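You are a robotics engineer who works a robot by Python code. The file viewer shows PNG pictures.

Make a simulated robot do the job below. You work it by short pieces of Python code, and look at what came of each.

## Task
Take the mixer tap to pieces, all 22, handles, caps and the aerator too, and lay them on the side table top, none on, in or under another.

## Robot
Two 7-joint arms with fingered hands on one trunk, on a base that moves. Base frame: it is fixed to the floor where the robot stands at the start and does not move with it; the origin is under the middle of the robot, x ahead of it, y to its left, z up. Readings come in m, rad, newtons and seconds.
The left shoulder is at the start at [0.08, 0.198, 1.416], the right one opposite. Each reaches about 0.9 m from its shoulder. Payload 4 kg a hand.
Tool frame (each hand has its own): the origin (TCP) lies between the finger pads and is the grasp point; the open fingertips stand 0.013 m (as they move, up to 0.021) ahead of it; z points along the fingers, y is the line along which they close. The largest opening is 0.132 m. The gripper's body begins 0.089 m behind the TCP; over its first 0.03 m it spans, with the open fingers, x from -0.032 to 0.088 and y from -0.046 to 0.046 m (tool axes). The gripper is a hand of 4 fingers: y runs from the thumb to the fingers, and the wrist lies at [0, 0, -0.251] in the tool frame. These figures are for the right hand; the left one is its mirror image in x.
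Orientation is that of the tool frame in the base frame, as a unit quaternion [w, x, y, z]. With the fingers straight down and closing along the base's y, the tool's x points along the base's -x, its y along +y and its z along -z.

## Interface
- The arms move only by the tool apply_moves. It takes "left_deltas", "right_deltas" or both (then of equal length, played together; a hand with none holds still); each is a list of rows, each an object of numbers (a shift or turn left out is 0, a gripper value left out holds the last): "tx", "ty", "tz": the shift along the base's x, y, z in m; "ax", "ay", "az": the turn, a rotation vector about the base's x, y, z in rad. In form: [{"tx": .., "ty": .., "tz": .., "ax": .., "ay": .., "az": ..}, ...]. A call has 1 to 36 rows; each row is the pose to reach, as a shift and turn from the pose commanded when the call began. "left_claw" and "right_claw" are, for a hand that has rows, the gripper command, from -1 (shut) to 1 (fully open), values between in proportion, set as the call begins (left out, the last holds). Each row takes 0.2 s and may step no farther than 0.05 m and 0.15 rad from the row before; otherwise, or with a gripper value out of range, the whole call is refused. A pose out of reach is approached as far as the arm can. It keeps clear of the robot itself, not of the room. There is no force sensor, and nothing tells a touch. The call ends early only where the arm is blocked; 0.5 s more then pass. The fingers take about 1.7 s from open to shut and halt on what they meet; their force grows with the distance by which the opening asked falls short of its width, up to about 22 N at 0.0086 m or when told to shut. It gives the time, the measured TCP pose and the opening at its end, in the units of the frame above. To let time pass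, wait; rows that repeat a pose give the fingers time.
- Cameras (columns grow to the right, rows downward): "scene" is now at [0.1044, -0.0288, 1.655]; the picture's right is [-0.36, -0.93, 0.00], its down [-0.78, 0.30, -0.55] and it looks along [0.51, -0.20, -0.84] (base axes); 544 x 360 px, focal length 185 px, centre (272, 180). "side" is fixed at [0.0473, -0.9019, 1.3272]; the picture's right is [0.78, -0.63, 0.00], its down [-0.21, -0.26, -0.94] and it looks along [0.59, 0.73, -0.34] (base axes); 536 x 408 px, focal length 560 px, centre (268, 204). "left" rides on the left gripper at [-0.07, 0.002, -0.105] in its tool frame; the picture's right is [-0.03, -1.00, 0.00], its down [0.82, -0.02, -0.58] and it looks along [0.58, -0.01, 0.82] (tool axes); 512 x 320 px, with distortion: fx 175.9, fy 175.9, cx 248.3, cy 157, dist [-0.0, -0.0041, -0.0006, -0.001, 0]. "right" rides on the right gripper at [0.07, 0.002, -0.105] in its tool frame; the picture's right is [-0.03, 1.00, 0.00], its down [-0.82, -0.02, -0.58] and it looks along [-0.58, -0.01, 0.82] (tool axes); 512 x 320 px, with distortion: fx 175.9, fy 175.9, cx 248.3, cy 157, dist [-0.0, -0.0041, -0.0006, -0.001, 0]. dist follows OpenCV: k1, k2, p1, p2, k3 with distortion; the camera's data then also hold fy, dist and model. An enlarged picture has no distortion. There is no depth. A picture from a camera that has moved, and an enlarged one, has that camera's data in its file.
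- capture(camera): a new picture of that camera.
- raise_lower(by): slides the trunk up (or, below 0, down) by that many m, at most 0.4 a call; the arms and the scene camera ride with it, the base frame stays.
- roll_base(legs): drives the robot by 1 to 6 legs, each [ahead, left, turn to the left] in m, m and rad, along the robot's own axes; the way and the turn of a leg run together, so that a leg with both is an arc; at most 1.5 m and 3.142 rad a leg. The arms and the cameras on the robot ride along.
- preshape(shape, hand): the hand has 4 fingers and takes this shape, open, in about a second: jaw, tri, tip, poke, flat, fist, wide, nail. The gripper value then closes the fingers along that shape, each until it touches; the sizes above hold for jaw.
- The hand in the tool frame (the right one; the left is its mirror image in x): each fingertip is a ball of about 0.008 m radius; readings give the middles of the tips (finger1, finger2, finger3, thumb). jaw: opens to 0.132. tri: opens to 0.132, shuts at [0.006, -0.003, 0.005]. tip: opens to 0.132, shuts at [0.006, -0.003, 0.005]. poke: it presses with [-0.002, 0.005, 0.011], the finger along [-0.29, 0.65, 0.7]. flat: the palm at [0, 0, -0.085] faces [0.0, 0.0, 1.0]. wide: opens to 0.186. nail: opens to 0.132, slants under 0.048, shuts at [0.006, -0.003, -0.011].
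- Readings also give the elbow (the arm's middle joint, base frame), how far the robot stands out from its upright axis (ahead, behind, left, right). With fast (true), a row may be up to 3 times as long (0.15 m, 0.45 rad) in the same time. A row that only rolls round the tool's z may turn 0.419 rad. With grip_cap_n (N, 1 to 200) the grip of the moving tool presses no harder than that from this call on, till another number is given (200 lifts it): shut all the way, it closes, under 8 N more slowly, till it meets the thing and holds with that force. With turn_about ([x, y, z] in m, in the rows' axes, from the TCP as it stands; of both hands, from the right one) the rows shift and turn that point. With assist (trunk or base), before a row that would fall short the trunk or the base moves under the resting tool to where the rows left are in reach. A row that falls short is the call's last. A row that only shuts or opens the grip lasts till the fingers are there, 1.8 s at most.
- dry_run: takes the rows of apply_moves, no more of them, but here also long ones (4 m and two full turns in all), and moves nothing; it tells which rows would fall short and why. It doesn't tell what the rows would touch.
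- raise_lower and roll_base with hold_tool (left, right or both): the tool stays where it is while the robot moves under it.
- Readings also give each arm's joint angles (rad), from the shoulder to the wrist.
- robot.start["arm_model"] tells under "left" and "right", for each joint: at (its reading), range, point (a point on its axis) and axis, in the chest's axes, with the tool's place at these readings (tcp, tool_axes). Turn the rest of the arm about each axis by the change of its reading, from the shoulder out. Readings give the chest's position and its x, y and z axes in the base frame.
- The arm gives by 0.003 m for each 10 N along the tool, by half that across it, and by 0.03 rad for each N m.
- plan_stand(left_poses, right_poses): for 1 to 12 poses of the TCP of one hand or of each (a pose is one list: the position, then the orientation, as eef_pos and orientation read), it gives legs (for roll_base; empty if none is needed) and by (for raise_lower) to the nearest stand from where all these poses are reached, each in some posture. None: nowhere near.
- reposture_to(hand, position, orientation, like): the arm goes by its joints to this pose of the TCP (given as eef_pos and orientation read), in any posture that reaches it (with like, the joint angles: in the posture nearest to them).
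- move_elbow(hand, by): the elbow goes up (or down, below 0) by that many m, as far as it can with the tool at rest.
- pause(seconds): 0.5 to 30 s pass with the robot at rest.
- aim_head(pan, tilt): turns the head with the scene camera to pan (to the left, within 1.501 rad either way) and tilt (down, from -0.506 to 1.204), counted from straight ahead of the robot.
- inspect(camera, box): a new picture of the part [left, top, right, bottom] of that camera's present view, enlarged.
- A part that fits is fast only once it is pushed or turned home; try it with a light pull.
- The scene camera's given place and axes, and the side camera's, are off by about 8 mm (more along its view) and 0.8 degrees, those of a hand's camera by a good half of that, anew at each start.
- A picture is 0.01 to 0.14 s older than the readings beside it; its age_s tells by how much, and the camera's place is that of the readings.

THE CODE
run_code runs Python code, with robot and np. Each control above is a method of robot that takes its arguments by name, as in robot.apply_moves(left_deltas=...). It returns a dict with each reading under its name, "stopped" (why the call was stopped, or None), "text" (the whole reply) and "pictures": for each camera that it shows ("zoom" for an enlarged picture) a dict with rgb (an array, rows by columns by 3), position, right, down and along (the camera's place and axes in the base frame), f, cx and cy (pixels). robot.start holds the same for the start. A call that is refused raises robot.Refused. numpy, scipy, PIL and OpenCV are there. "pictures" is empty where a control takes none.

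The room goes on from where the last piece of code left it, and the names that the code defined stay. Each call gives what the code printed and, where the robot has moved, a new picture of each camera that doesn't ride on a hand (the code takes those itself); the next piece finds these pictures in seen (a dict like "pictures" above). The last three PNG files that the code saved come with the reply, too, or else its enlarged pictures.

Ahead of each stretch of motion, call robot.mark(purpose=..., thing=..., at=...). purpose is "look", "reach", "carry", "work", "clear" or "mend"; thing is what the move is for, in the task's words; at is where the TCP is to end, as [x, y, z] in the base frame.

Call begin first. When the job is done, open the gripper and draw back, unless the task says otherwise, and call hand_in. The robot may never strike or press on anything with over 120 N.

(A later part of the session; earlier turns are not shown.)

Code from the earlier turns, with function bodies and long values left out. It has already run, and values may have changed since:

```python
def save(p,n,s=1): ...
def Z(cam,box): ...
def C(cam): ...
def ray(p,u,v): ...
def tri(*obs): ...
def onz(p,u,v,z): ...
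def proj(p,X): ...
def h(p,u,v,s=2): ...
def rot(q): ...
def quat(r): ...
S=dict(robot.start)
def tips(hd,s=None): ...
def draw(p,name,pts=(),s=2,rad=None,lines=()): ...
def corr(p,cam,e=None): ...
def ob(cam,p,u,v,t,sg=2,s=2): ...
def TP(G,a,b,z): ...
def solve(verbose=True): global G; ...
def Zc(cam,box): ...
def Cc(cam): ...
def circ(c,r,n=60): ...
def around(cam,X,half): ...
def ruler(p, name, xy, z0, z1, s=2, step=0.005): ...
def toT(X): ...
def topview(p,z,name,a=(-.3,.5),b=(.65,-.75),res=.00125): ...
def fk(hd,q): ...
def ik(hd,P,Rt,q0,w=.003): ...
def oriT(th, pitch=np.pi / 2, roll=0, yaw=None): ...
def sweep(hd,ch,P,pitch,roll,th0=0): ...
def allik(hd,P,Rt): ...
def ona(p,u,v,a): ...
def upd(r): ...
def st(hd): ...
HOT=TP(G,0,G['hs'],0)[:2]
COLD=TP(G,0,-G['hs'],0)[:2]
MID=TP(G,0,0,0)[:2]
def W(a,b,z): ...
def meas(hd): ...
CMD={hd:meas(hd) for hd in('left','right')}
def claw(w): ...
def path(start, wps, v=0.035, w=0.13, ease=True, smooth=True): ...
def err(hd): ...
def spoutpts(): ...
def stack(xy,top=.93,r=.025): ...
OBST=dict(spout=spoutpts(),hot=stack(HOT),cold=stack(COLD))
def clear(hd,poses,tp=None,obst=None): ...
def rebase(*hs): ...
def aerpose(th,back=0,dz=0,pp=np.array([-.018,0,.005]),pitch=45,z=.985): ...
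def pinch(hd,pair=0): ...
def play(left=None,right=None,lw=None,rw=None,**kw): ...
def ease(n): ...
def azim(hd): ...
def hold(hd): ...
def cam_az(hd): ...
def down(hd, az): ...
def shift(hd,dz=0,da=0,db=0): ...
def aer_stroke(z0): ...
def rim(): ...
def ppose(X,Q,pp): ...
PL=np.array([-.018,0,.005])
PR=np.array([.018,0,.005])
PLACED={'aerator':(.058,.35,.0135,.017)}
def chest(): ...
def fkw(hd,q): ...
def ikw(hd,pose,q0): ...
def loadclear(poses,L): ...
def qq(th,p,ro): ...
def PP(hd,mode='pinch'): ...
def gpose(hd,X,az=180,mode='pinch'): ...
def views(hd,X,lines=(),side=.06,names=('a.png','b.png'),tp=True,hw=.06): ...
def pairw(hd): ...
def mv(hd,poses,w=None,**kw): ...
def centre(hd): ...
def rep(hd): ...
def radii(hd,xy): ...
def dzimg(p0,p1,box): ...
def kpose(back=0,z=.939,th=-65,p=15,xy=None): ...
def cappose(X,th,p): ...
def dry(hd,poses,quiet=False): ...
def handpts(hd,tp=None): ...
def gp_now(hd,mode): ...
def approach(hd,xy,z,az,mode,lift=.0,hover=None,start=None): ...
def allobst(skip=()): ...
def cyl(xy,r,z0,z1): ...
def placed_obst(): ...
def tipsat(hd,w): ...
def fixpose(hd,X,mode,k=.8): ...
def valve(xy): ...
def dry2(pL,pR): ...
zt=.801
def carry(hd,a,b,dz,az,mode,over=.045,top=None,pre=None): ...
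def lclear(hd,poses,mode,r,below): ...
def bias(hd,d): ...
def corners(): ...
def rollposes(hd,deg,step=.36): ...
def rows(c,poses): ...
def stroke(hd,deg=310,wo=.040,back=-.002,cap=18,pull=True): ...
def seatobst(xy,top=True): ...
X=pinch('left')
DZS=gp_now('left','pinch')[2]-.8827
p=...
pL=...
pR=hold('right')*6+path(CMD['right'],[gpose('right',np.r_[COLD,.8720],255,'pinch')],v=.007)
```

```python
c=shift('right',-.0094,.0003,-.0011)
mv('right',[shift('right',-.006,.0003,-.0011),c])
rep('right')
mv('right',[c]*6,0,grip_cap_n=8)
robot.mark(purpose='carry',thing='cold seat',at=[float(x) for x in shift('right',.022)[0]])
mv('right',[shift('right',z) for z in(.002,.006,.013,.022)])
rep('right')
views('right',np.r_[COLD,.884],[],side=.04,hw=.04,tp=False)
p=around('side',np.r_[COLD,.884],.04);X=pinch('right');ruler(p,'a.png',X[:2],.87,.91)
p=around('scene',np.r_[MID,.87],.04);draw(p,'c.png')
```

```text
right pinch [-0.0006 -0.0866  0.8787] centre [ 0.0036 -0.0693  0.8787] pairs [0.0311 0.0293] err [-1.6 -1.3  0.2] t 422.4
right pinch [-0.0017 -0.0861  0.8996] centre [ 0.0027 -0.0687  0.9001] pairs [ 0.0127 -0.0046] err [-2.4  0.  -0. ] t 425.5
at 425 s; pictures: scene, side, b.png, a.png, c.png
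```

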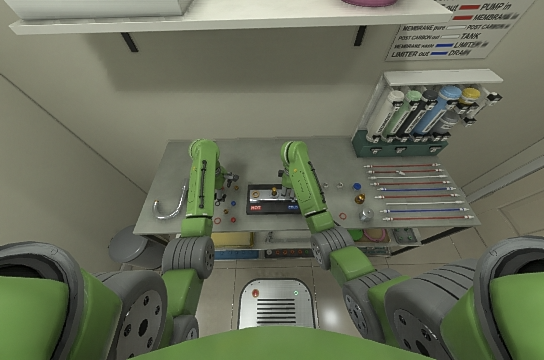

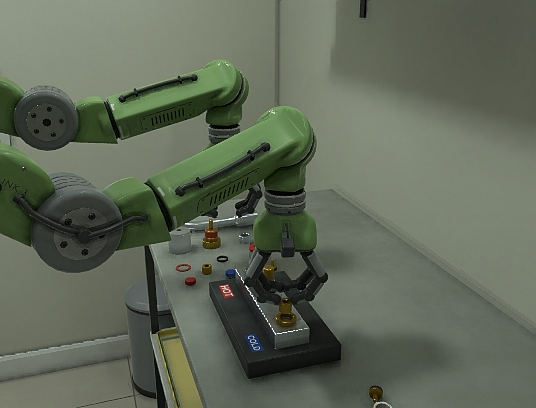

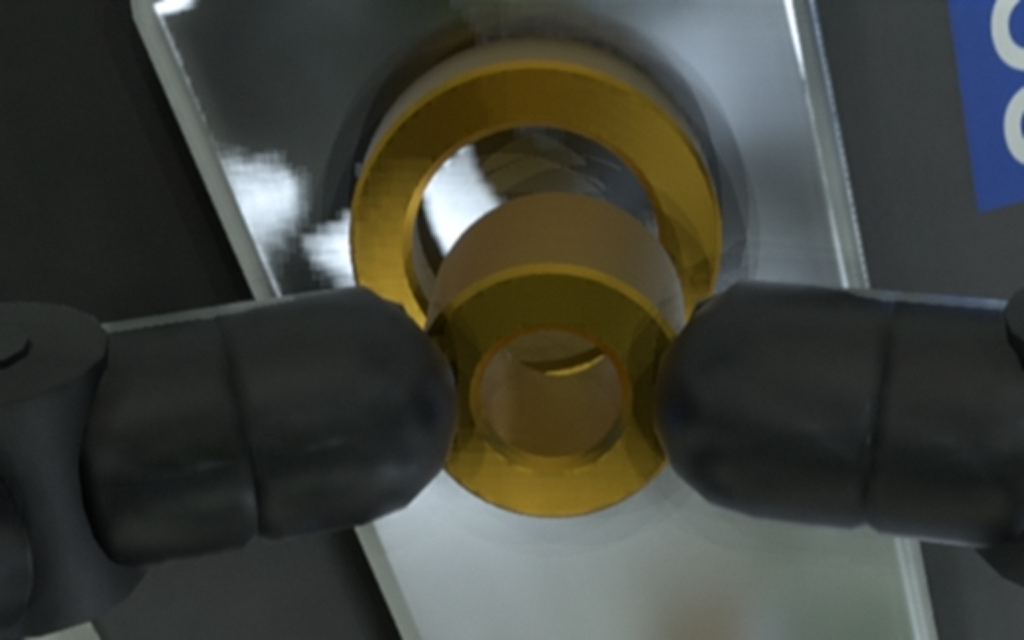

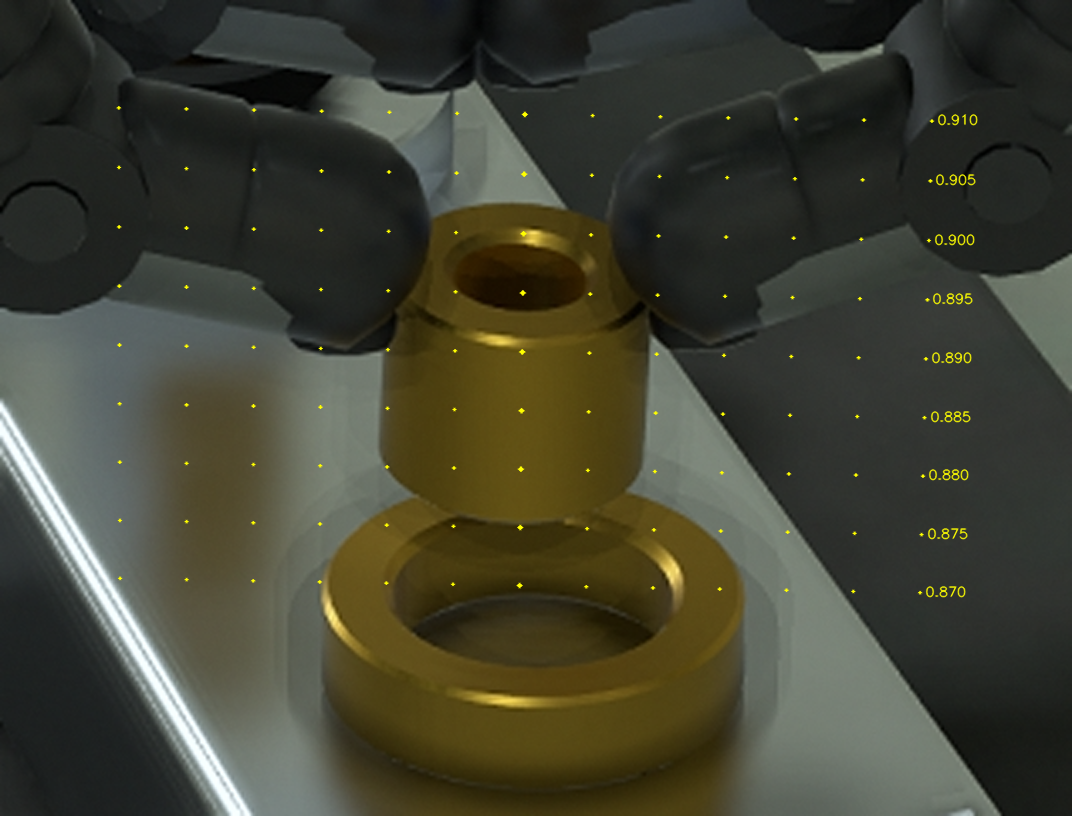

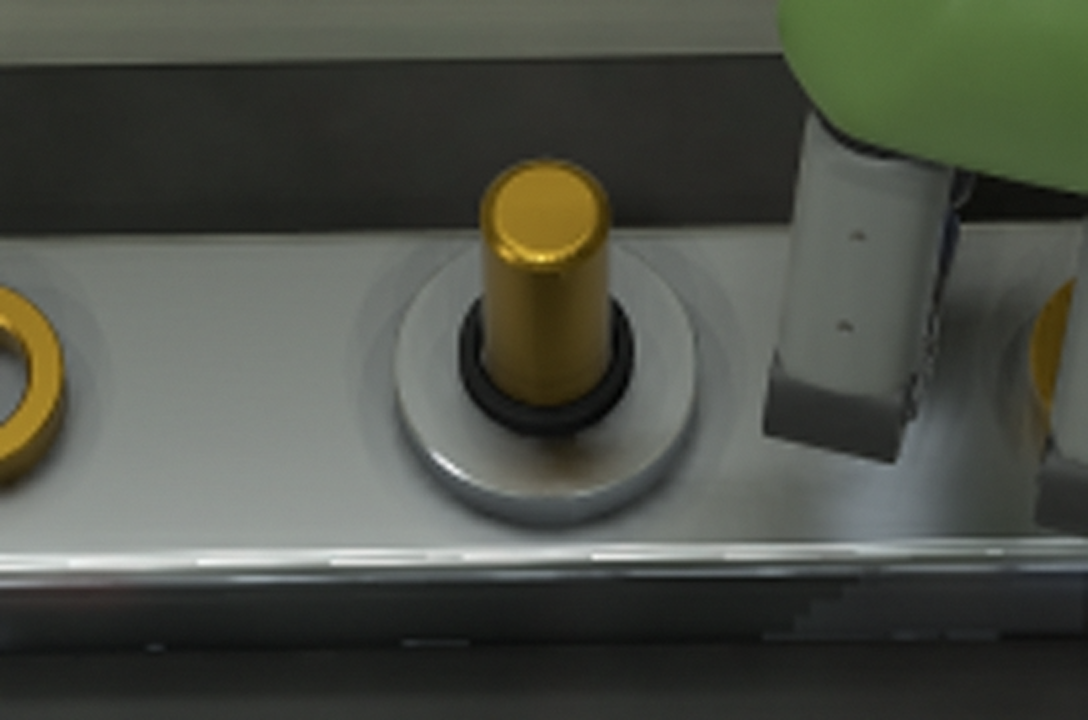

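```python
OBST['cold']=cyl(COLD,.016,.861,.869)
DZS=gp_now('right','pinch')[2]-.8807;print(DZS)
pR=carry('right',-.016,-.31,DZS+.0003,255,'pinch',over=.03)
print([toT(p[0]+p[1].apply(PR)).round(3).tolist() for p in pR])
pL=path(CMD['left'],[gpose('left',W(-.01,.10,.935),258,'pinch'),gpose('left',np.r_[MID,.925],258,'pinch')],v=.035)
pL=hold('left')*3+pL+path(pL[-1],[gpose('left',np.r_[MID,.872],258,'pinch')],v=.015)
print(len(pL),len(pR),toT(np.r_[MID,0]))
if dry2(pL,pR):
    robot.mark(purpose='carry',thing='cold seat to the table; left hand to the lower O-ring',at=[float(x) for x in pR[-1][0]])
    play(left=pL,right=pR)
    rep('left');rep('right')
    p=around('right',pinch('right'),.05);draw(p,'c.png')
    views('left',np.r_[MID,.878],[],side=.04,hw=.045,tp=False)
```

```text
0.0039000000000000146
[[-0.001, -0.107, 0.886], [-0.004, -0.143, 0.887], [-0.006, -0.179, 0.888], [-0.009, -0.214, 0.886], [-0.012, -0.248, 0.875], [-0.014, -0.279, 0.858], [-0.016, -0.305, 0.833], [-0.016, -0.31, 0.819], [-0.016, -0.31, 0.81], [-0.016, -0.31, 0.805]]
15 10 [0. 0. 0.]
ok gap 0.308
left pinch [-0.0001 -0.0002  0.8893] centre [0.0038 0.0175 0.8891] pairs [0.0348 0.0334] err [ 0.4 -0.1  1.3] t 429.6
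right pinch [-0.0158 -0.3129  0.821 ] centre [-0.0113 -0.2955  0.8215] pairs [ 0.0127 -0.0046] err [-0.2 -2.6  0.8] t 429.6
at 430 s; pictures: scene, side, c.png, a.png, b.png
```

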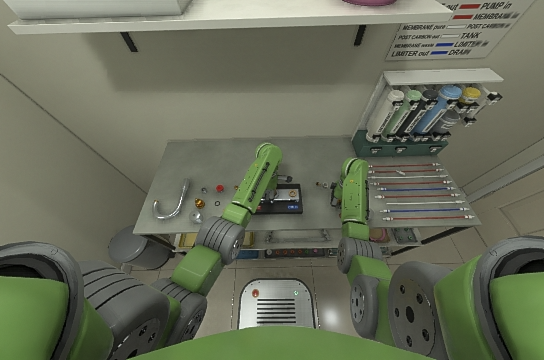

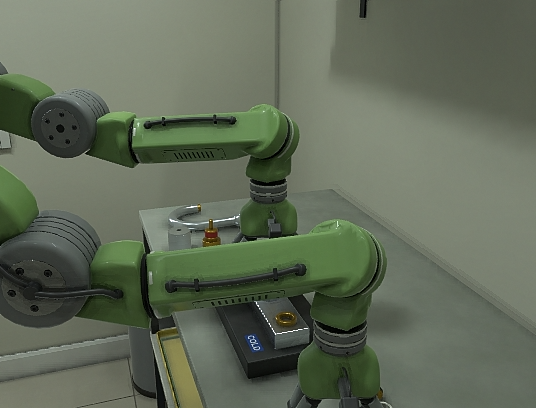

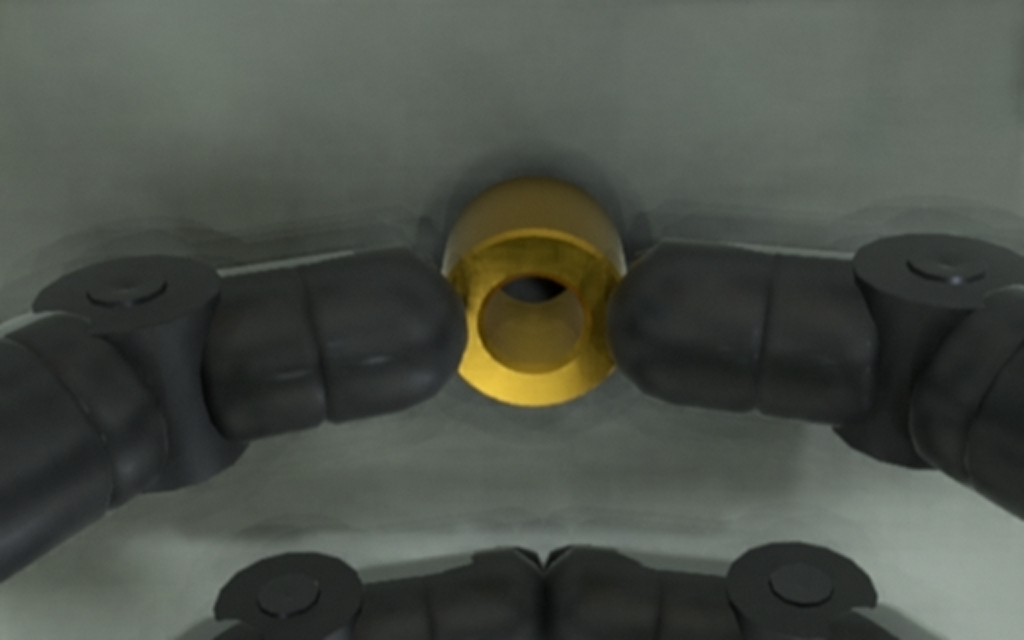

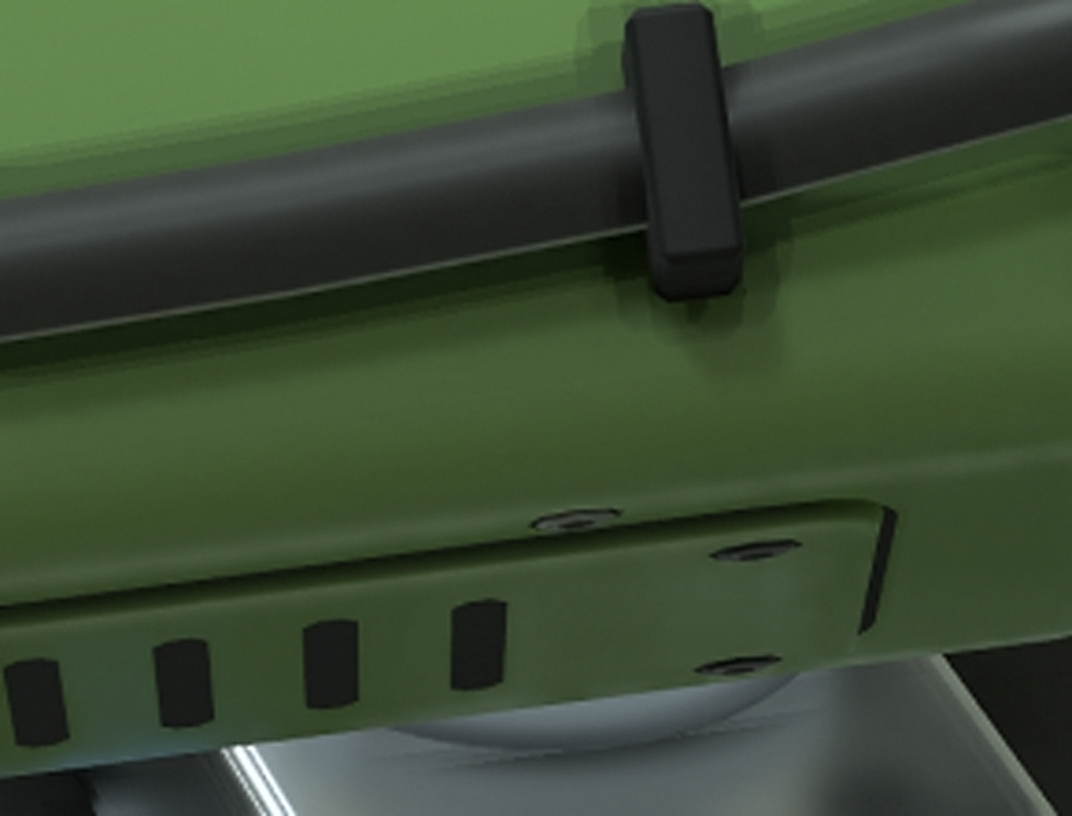

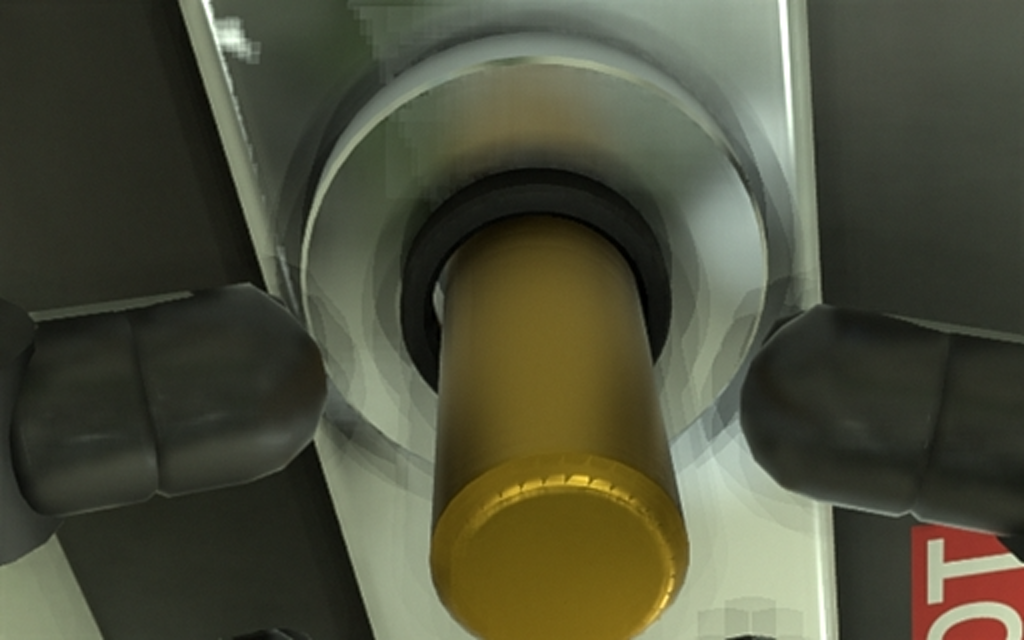

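```python
PLACED['cold seat']=(-.016,-.312,.010,.016)
robot.mark(purpose='reach',thing='lower O-ring (right hand lets go of the cold seat)',at=[float(x) for x in shift('left',-.01)[0]])
mv('right',[shift('right',-.0006)]*2,.034)
pR=path(CMD['right'],[shift('right',.04),gpose('right',W(.0,-.305,.90),255,'pinch'),gpose('right',W(.025,-.29,.95),255,'pinch')],v=.024)
pL=hold('left')*3+path(CMD['left'],[shift('left',-.0098)],v=.003)
if dry2(pL,pR): play(left=pL,right=pR)
rep('left')
views('left',np.r_[MID,.876],[],side=.04,hw=.045,tp=False);None
```

```text
ok gap 0.291
left pinch [ 0.0006 -0.0002  0.8765] centre [0.0045 0.0175 0.8763] pairs [0.0348 0.0334] err [ 1.1 -0.2 -1.7] t 434.1
at 434 s; pictures: scene, side, a.png, b.png
```

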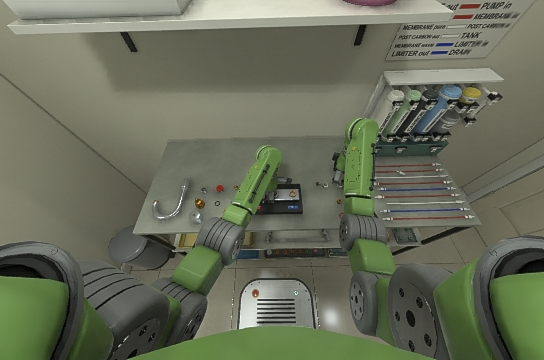

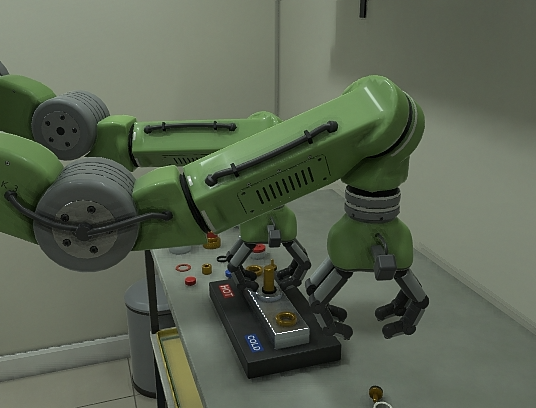

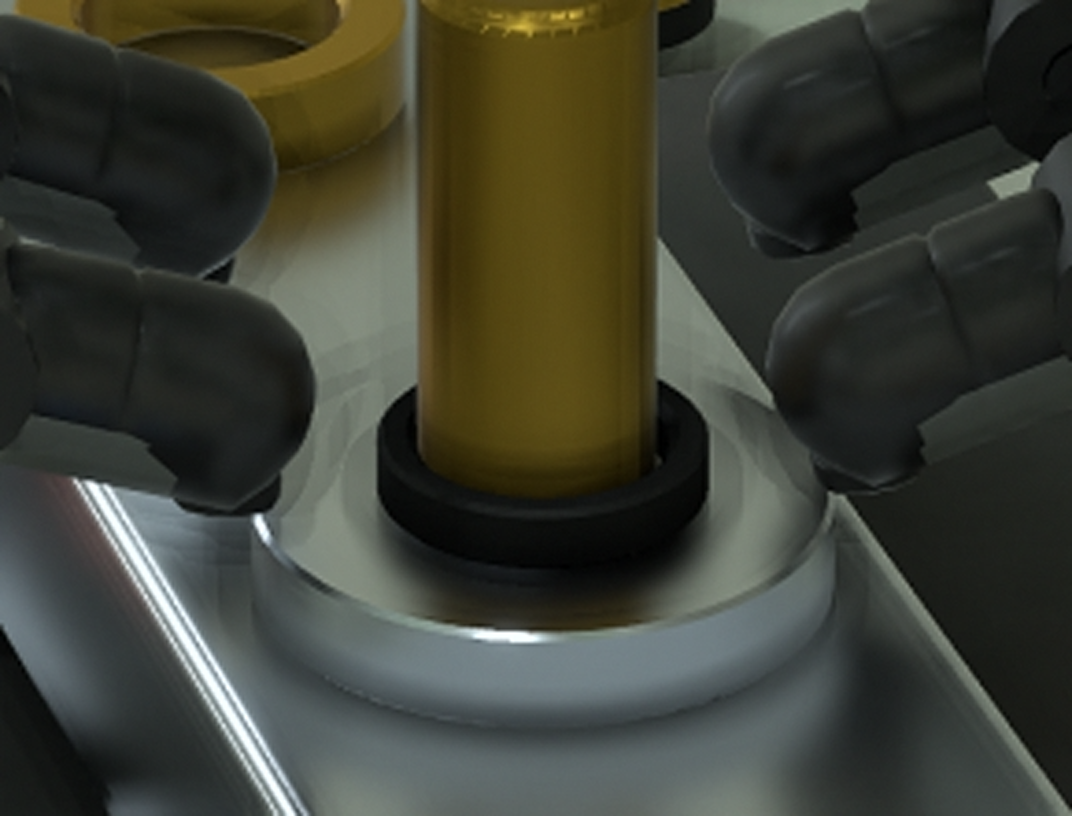

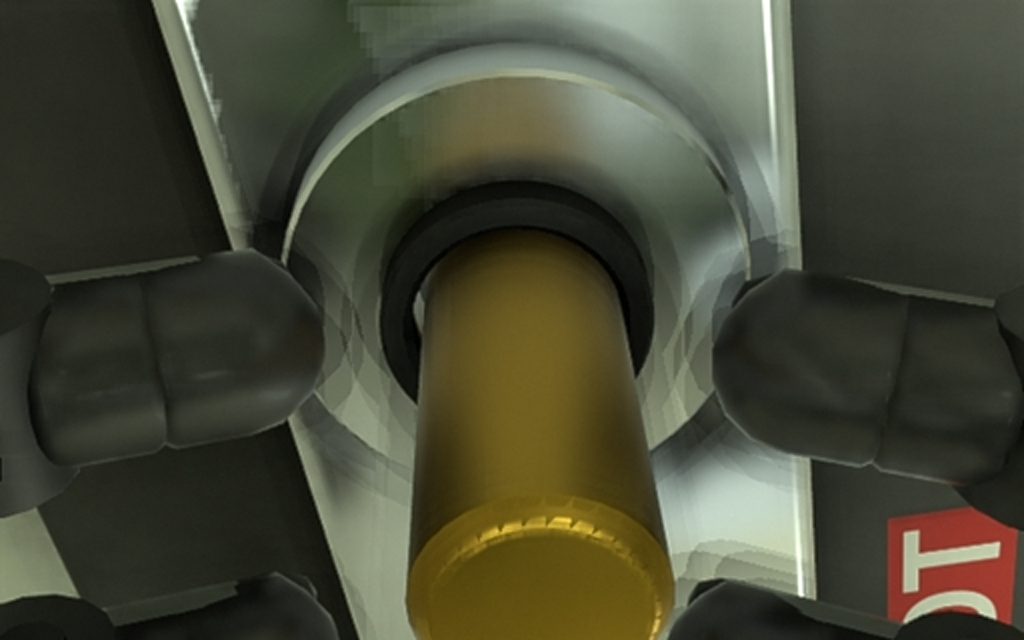

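```python
c=shift('left',.0001,0,-.0004)
mv('left',[c]*7,0,grip_cap_n=6)
rep('left')
robot.mark(purpose='carry',thing='lower O-ring',at=[float(x) for x in shift('left',.055)[0]])
mv('left',[shift('left',z) for z in(.002,.006,.010)])
rep('left')
views('left',np.r_[MID,.88],[],side=.04,hw=.045,tp=False);None
```

```text
left pinch [-0.0004  0.0006  0.8784] centre [0.0038 0.0181 0.879 ] pairs [ 0.0181 -0.0043] err [0.5 0.6 0.1] t 436.2
left pinch [-0.0003 -0.0001  0.8877] centre [0.0036 0.0176 0.8886] pairs [ 0.0161 -0.0043] err [ 0.1  0.4 -0.1] t 437.3
at 437 s; pictures: scene, side, a.png, b.png
```

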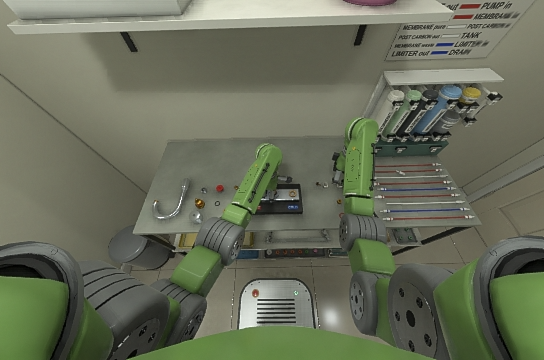

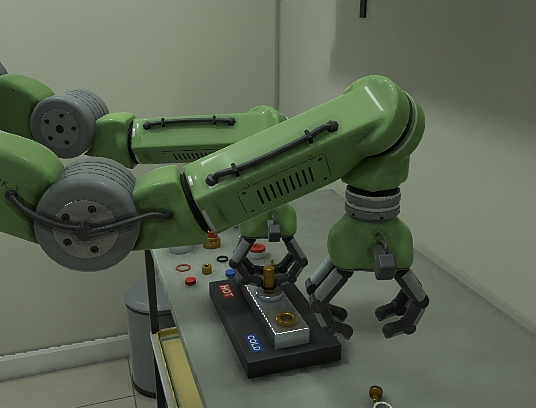

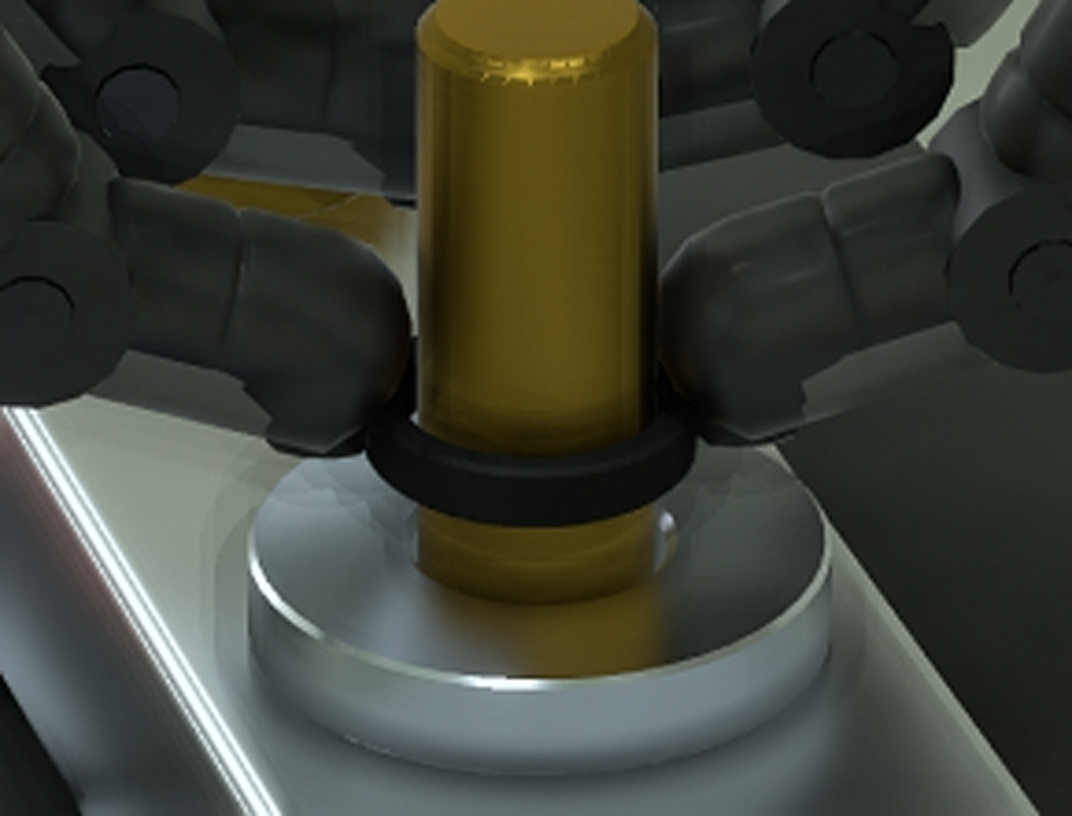

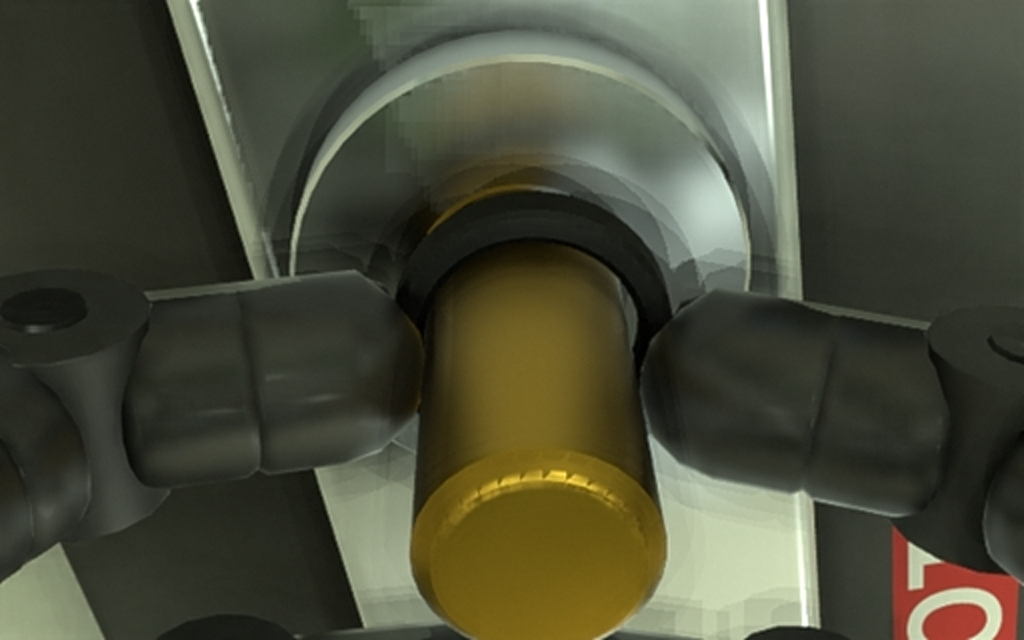

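```python
mv('left',path(CMD['left'],[shift('left',.045)],v=.009))
rep('left')
views('left',np.r_[MID,.915],[],side=.04,hw=.045,tp=False)
p=around('side',np.r_[MID,.915],.04);X=pinch('left');ruler(p,'a.png',X[:2],.90,.94)
p=around('side',np.r_[MID,.87],.04);draw(p,'c.png')
```

```text
left pinch [ 0.0001 -0.0012  0.9334] centre [0.0045 0.0165 0.9341] pairs [ 0.0181 -0.0043] err [ 1.5 -0.7  0.4] t 439.0
at 439 s; pictures: scene, side, b.png, a.png, c.png
```

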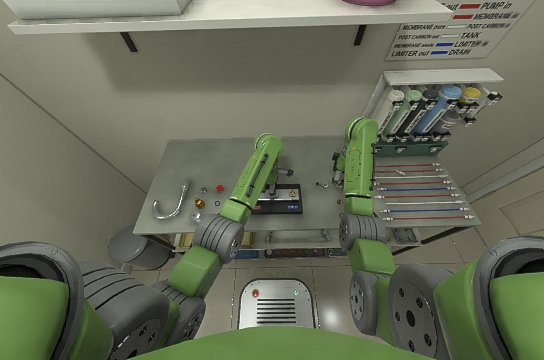

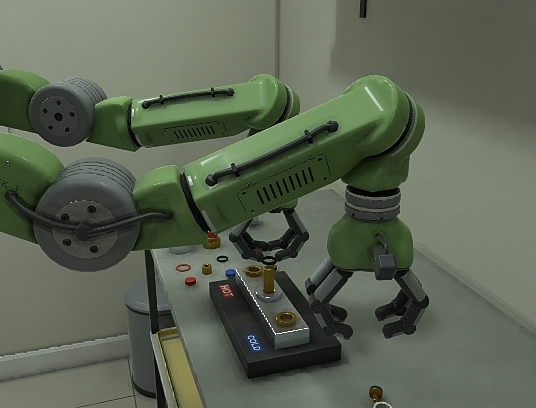

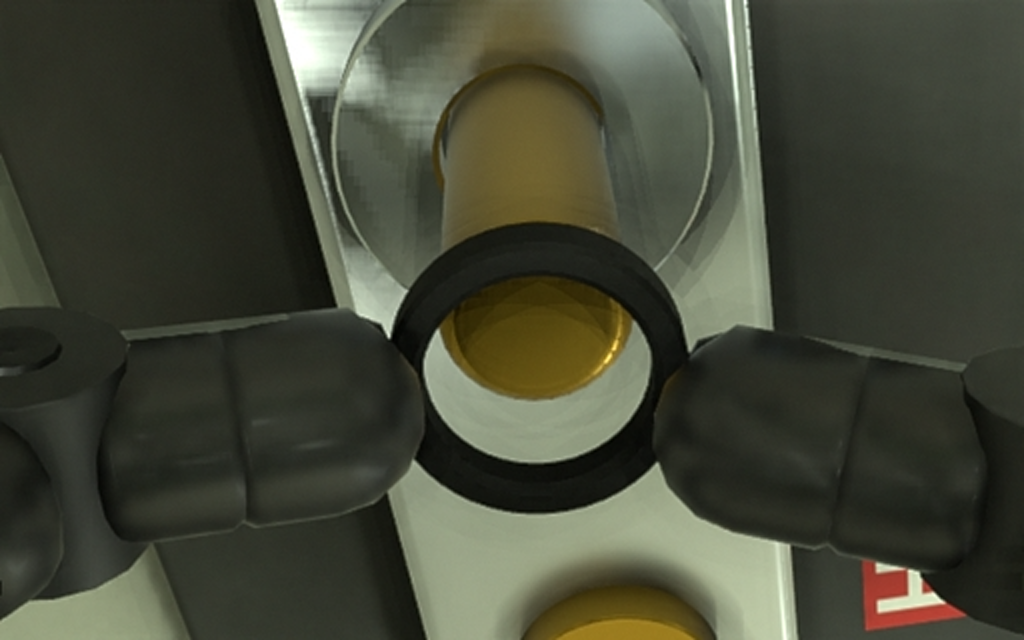

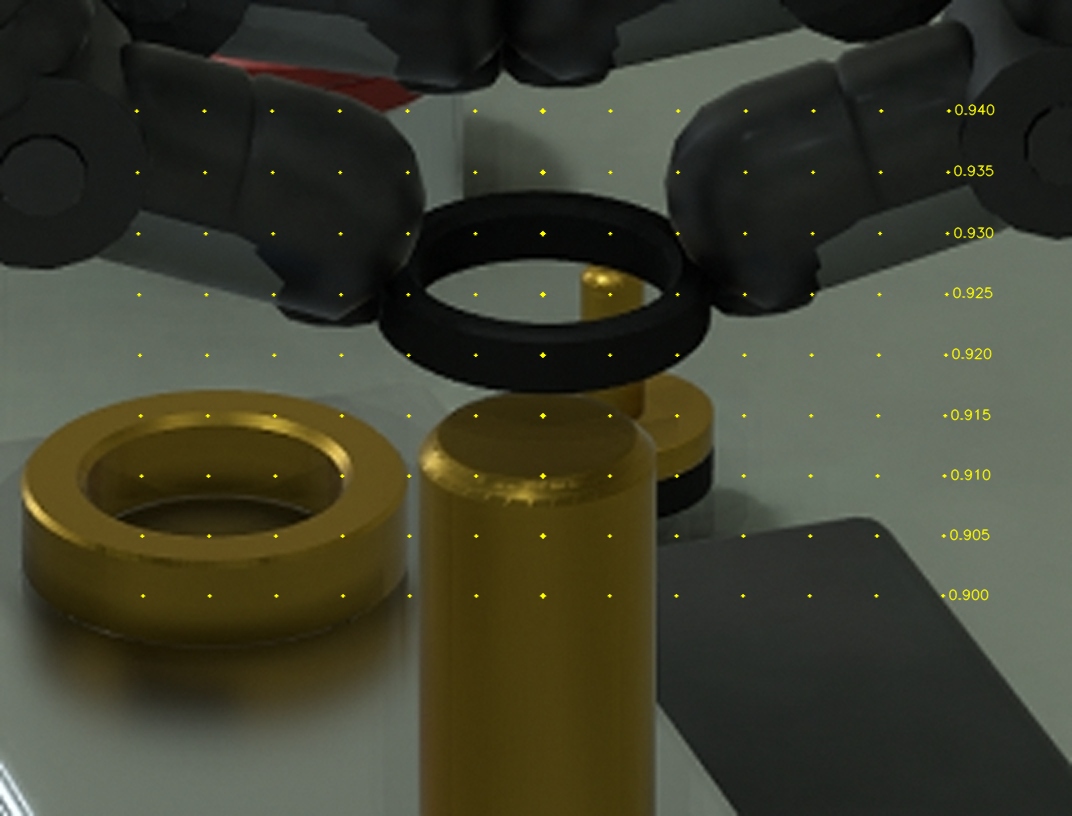

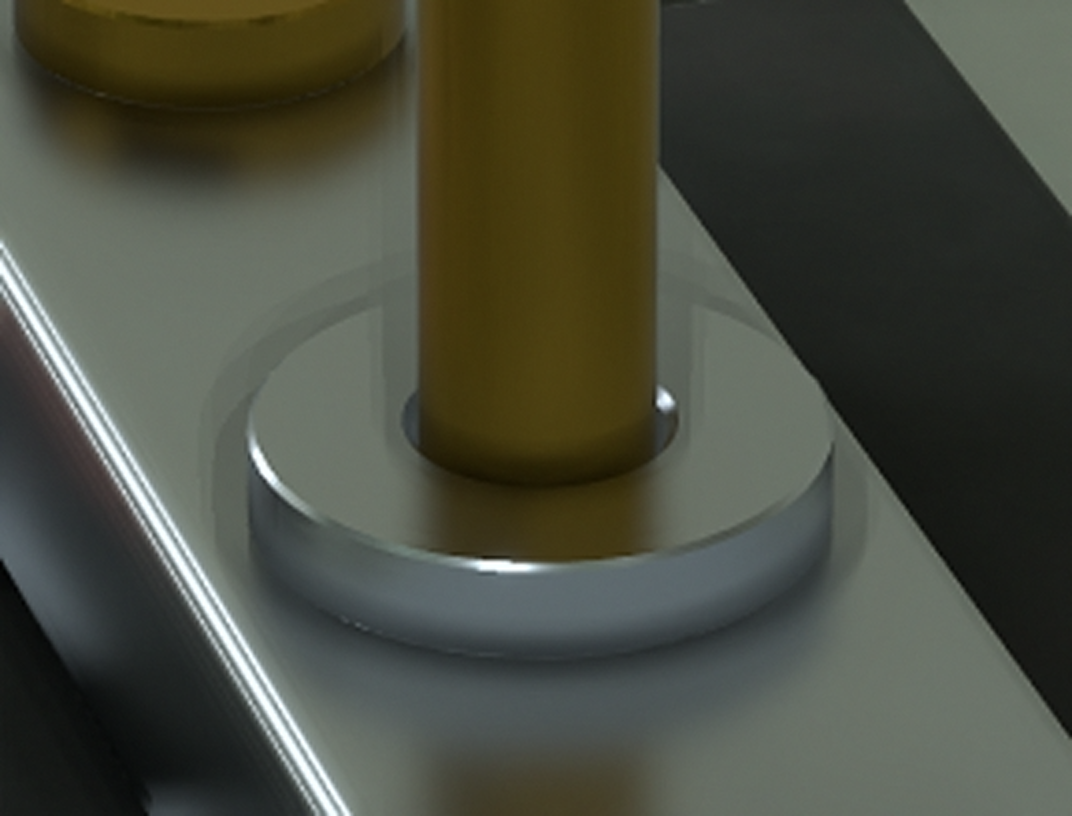

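```python
DZS=gp_now('left','pinch')[2]-.9225;print(DZS,S['chest position'])
for a,b,az in[(.14,.13,258),(.145,.20,258),(.112,.07,350),(-.108,.085,350),(.022,.232,330)]:
    pL=carry('left',a,b,DZS+.0005,az,'pinch',over=.04);print(a,b,az,len(pL),end=' ');dry('left',pL)
```

```text
-0.005199999999999982 [0.0959, -0.0799, 1.3645]
0.14 0.13 258 11 left left hand would fall short: row 9, 10, 11 (row 9: the arm is stretched; short by 0.008 m and 0.0 rad; the last pose is in reach with the trunk moved by -0.05 m; with assist the robot looks for a place from which the rows are in reach)
0.145 0.2 258 12 left left hand would fall short: row 10, 11, 12 (row 10: the arm is stretched; short by 0.014 m and 0.0 rad; the last pose is in reach with the trunk moved by -0.05 m; with assist the robot looks for a place from which the rows are in reach)
0.112 0.07 350 17 left every row is in reach
-0.108 0.085 350 17 left every row is in reach
0.022 0.232 330 14 left every row is in reach
at 439 s; pictures: scene, side
```

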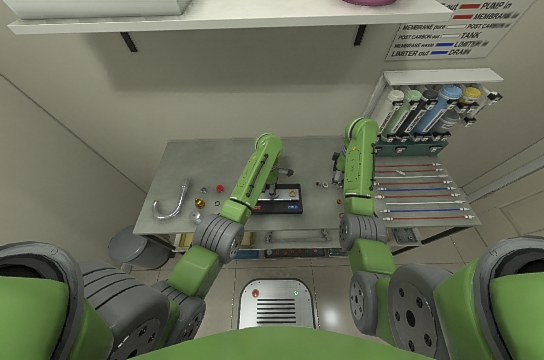

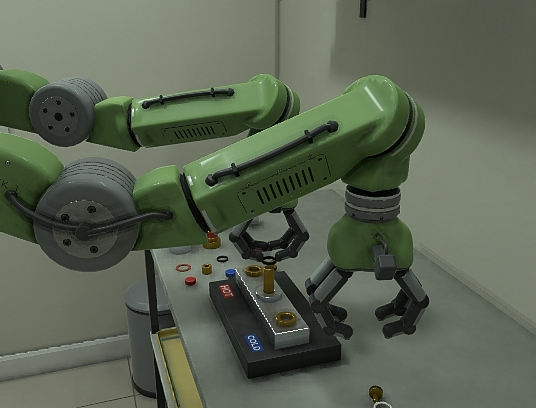

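```python
def nclear(hd,poses,w,skip=()):
    H=np.array([[x,s*(w/2+.008+dy),z,r] for x in(-.018,.018) for s in(-1,1) for dy,z,r in[(0,-.011,.0098),(.013,-.0135,.009),(.026,-.016,.009),(.036,-.03,.009),(.044,-.045,.01)]])
    O=np.vstack([v for k,v in allobst(skip).items()]);out=[]
    for P,Q in poses:
        X=P+Q.apply(H[:,:3]);D=np.linalg.norm(X[:,None]-O[None,:,:3],axis=2)-H[:,3:4]-O[None,:,3];out.append(D.min())
    return np.round(np.array(out)*1000).astype(int)
OBST['mid']=np.vstack([cyl(MID,.021,.861,.869),cyl(MID,.009,.869,.912)])
dz=DZS+.0006
wp=[gpose('left',W(-.035,.04,.921),290,'pinch'),gpose('left',W(-.09,.075,.89),340,'pinch'),gpose('left',W(-.108,.085,zt+dz+.04),358,'pinch'),gpose('left',W(-.108,.085,zt+dz+.014),358,'pinch')]
pL=path(CMD['left'],wp,v=.03)+[gpose('left',W(-.108,.085,zt+dz+e),358,'pinch') for e in(.005,0)]
print(len(pL),nclear('left',pL,.019),nclear('left',pL[-1:],.036),[k for k in OBST])
if dry2(pL,hold('right')):
    robot.mark(purpose='carry',thing='lower O-ring',at=[float(x) for x in pL[-1][0]])
    mv('left',pL);rep('left')
    p=around('left',pinch('left'),.05);draw(p,'b.png')
    p=around('side',pinch('left'),.05);draw(p,'a.png')
```

```text
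18 [14 17 23 31 40 49 58 59 59 60 62 65 54 39 26 24 24 24] [23] ['hot', 'cold', 'mid', 'base']
ok gap 0.298
left pinch [-0.1072  0.0839  0.8113] centre [-0.1253  0.0853  0.8121] pairs [ 0.0177 -0.0043] err [ 0.7  0.5 -0.7] t 442.9
at 443 s; pictures: scene, side, b.png, a.png
```

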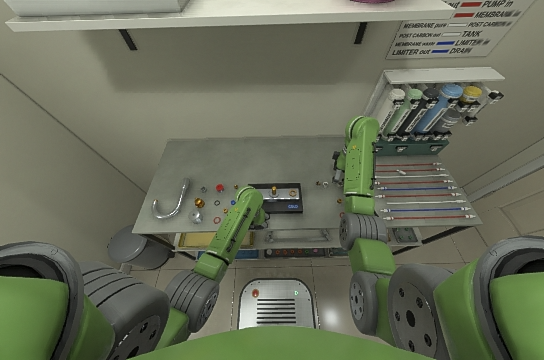

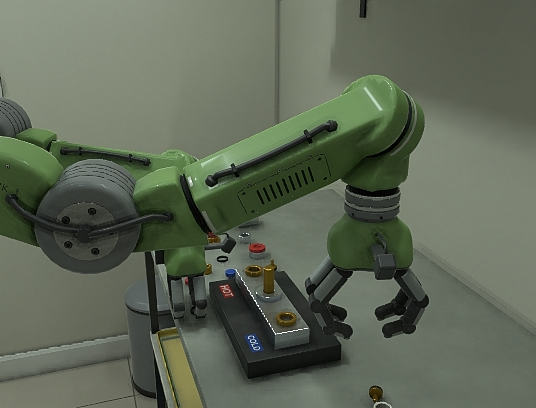

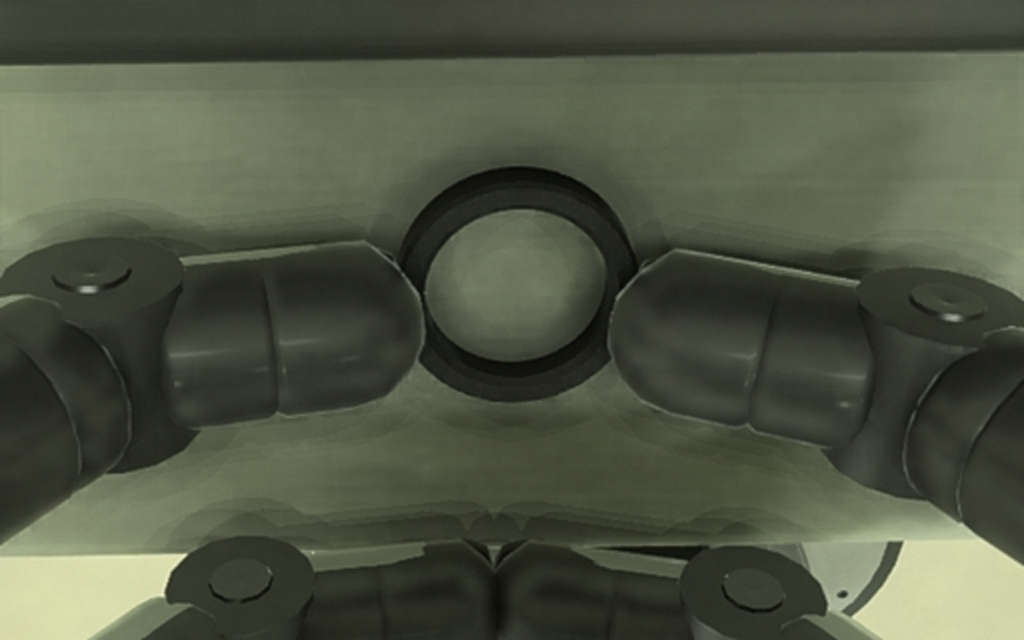

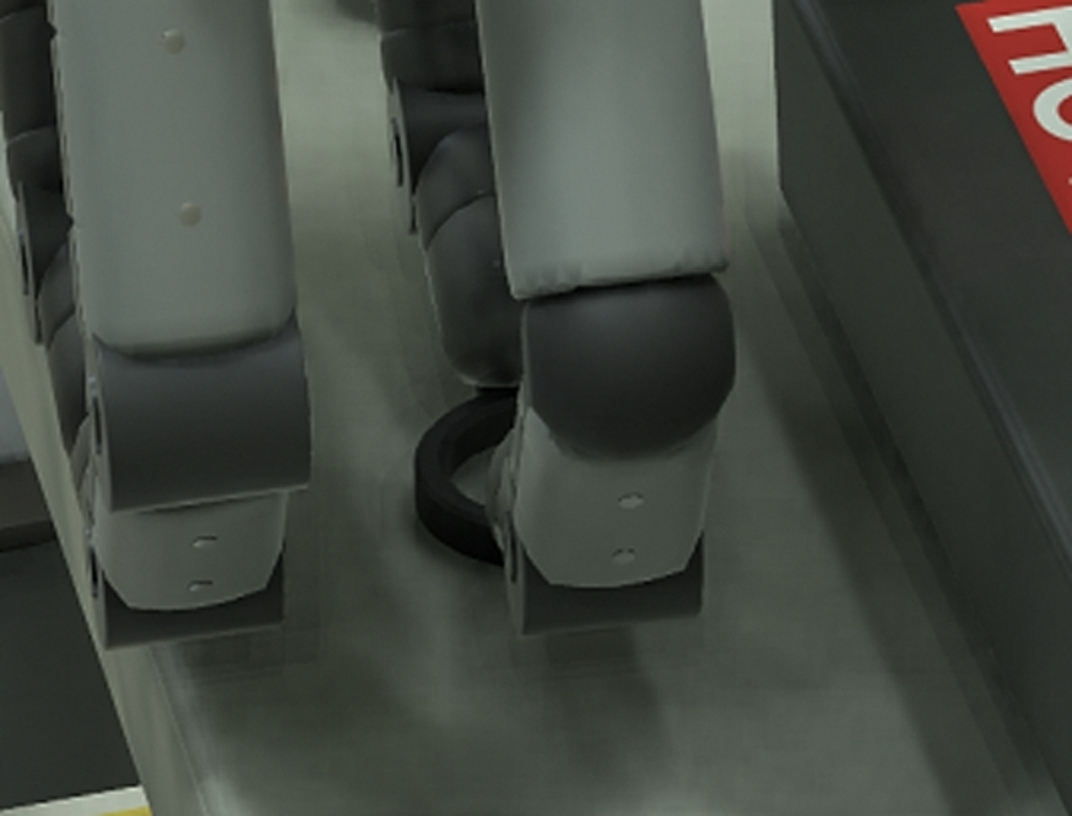

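```python
PLACED['ring2']=(-.107,.084,.0123,.005)
robot.mark(purpose='clear',thing='lower O-ring',at=[float(x) for x in W(-.04,.28,.94)])
mv('left',hold('left')*2,.036)
pL=path(CMD['left'],[shift('left',.05),gpose('left',W(-.09,.13,.895),355,'pinch'),gpose('left',W(-.03,.29,.95),345,'pinch')],v=.032)
pR=path(CMD['right'],[gpose('right',W(.008,-.10,.94),255,'pinch'),gpose('right',W(.0005,0,.922),255,'pinch')],v=.036)
pR=hold('right')*4+pR+path(pR[-1],[gpose('right',W(.0005,0,.861),255,'pinch')],v=.016)
print(len(pL),len(pR),nclear('left',pL,.036),nclear('right',pR,.047))
if dry2(pL,pR):
    robot.mark(purpose='reach',thing='spout collar',at=[float(x) for x in pR[-1][0]])
    play(left=pL,right=pR,rw=.0465)
    rep('right');print(np.array(S['right_fingertips']))
    views('right',np.r_[MID,.872],[],side=.045,hw=.05,tp=False)
```

```text
11 19 [ 20  38  55  69  79  90 102 106  99  95  92] [138 138 138 138 137 127 105  89  81  65  41  28  27  26  20  13  12   9
   5]
ok gap 0.282
right pinch [-0.0027 -0.001   0.8758] centre [0.0019 0.0163 0.8761] pairs [0.0464 0.0451] err [-2.8 -1.5 -0.3] t 449.3
[[ 0.0176  0.0316 -0.0104]
 [-0.0185  0.0312 -0.0107]
 [-0.018  -0.0299 -0.0107]
 [ 0.0177 -0.0308 -0.0097]]
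at 449 s; pictures: scene, side, a.png, b.png
```

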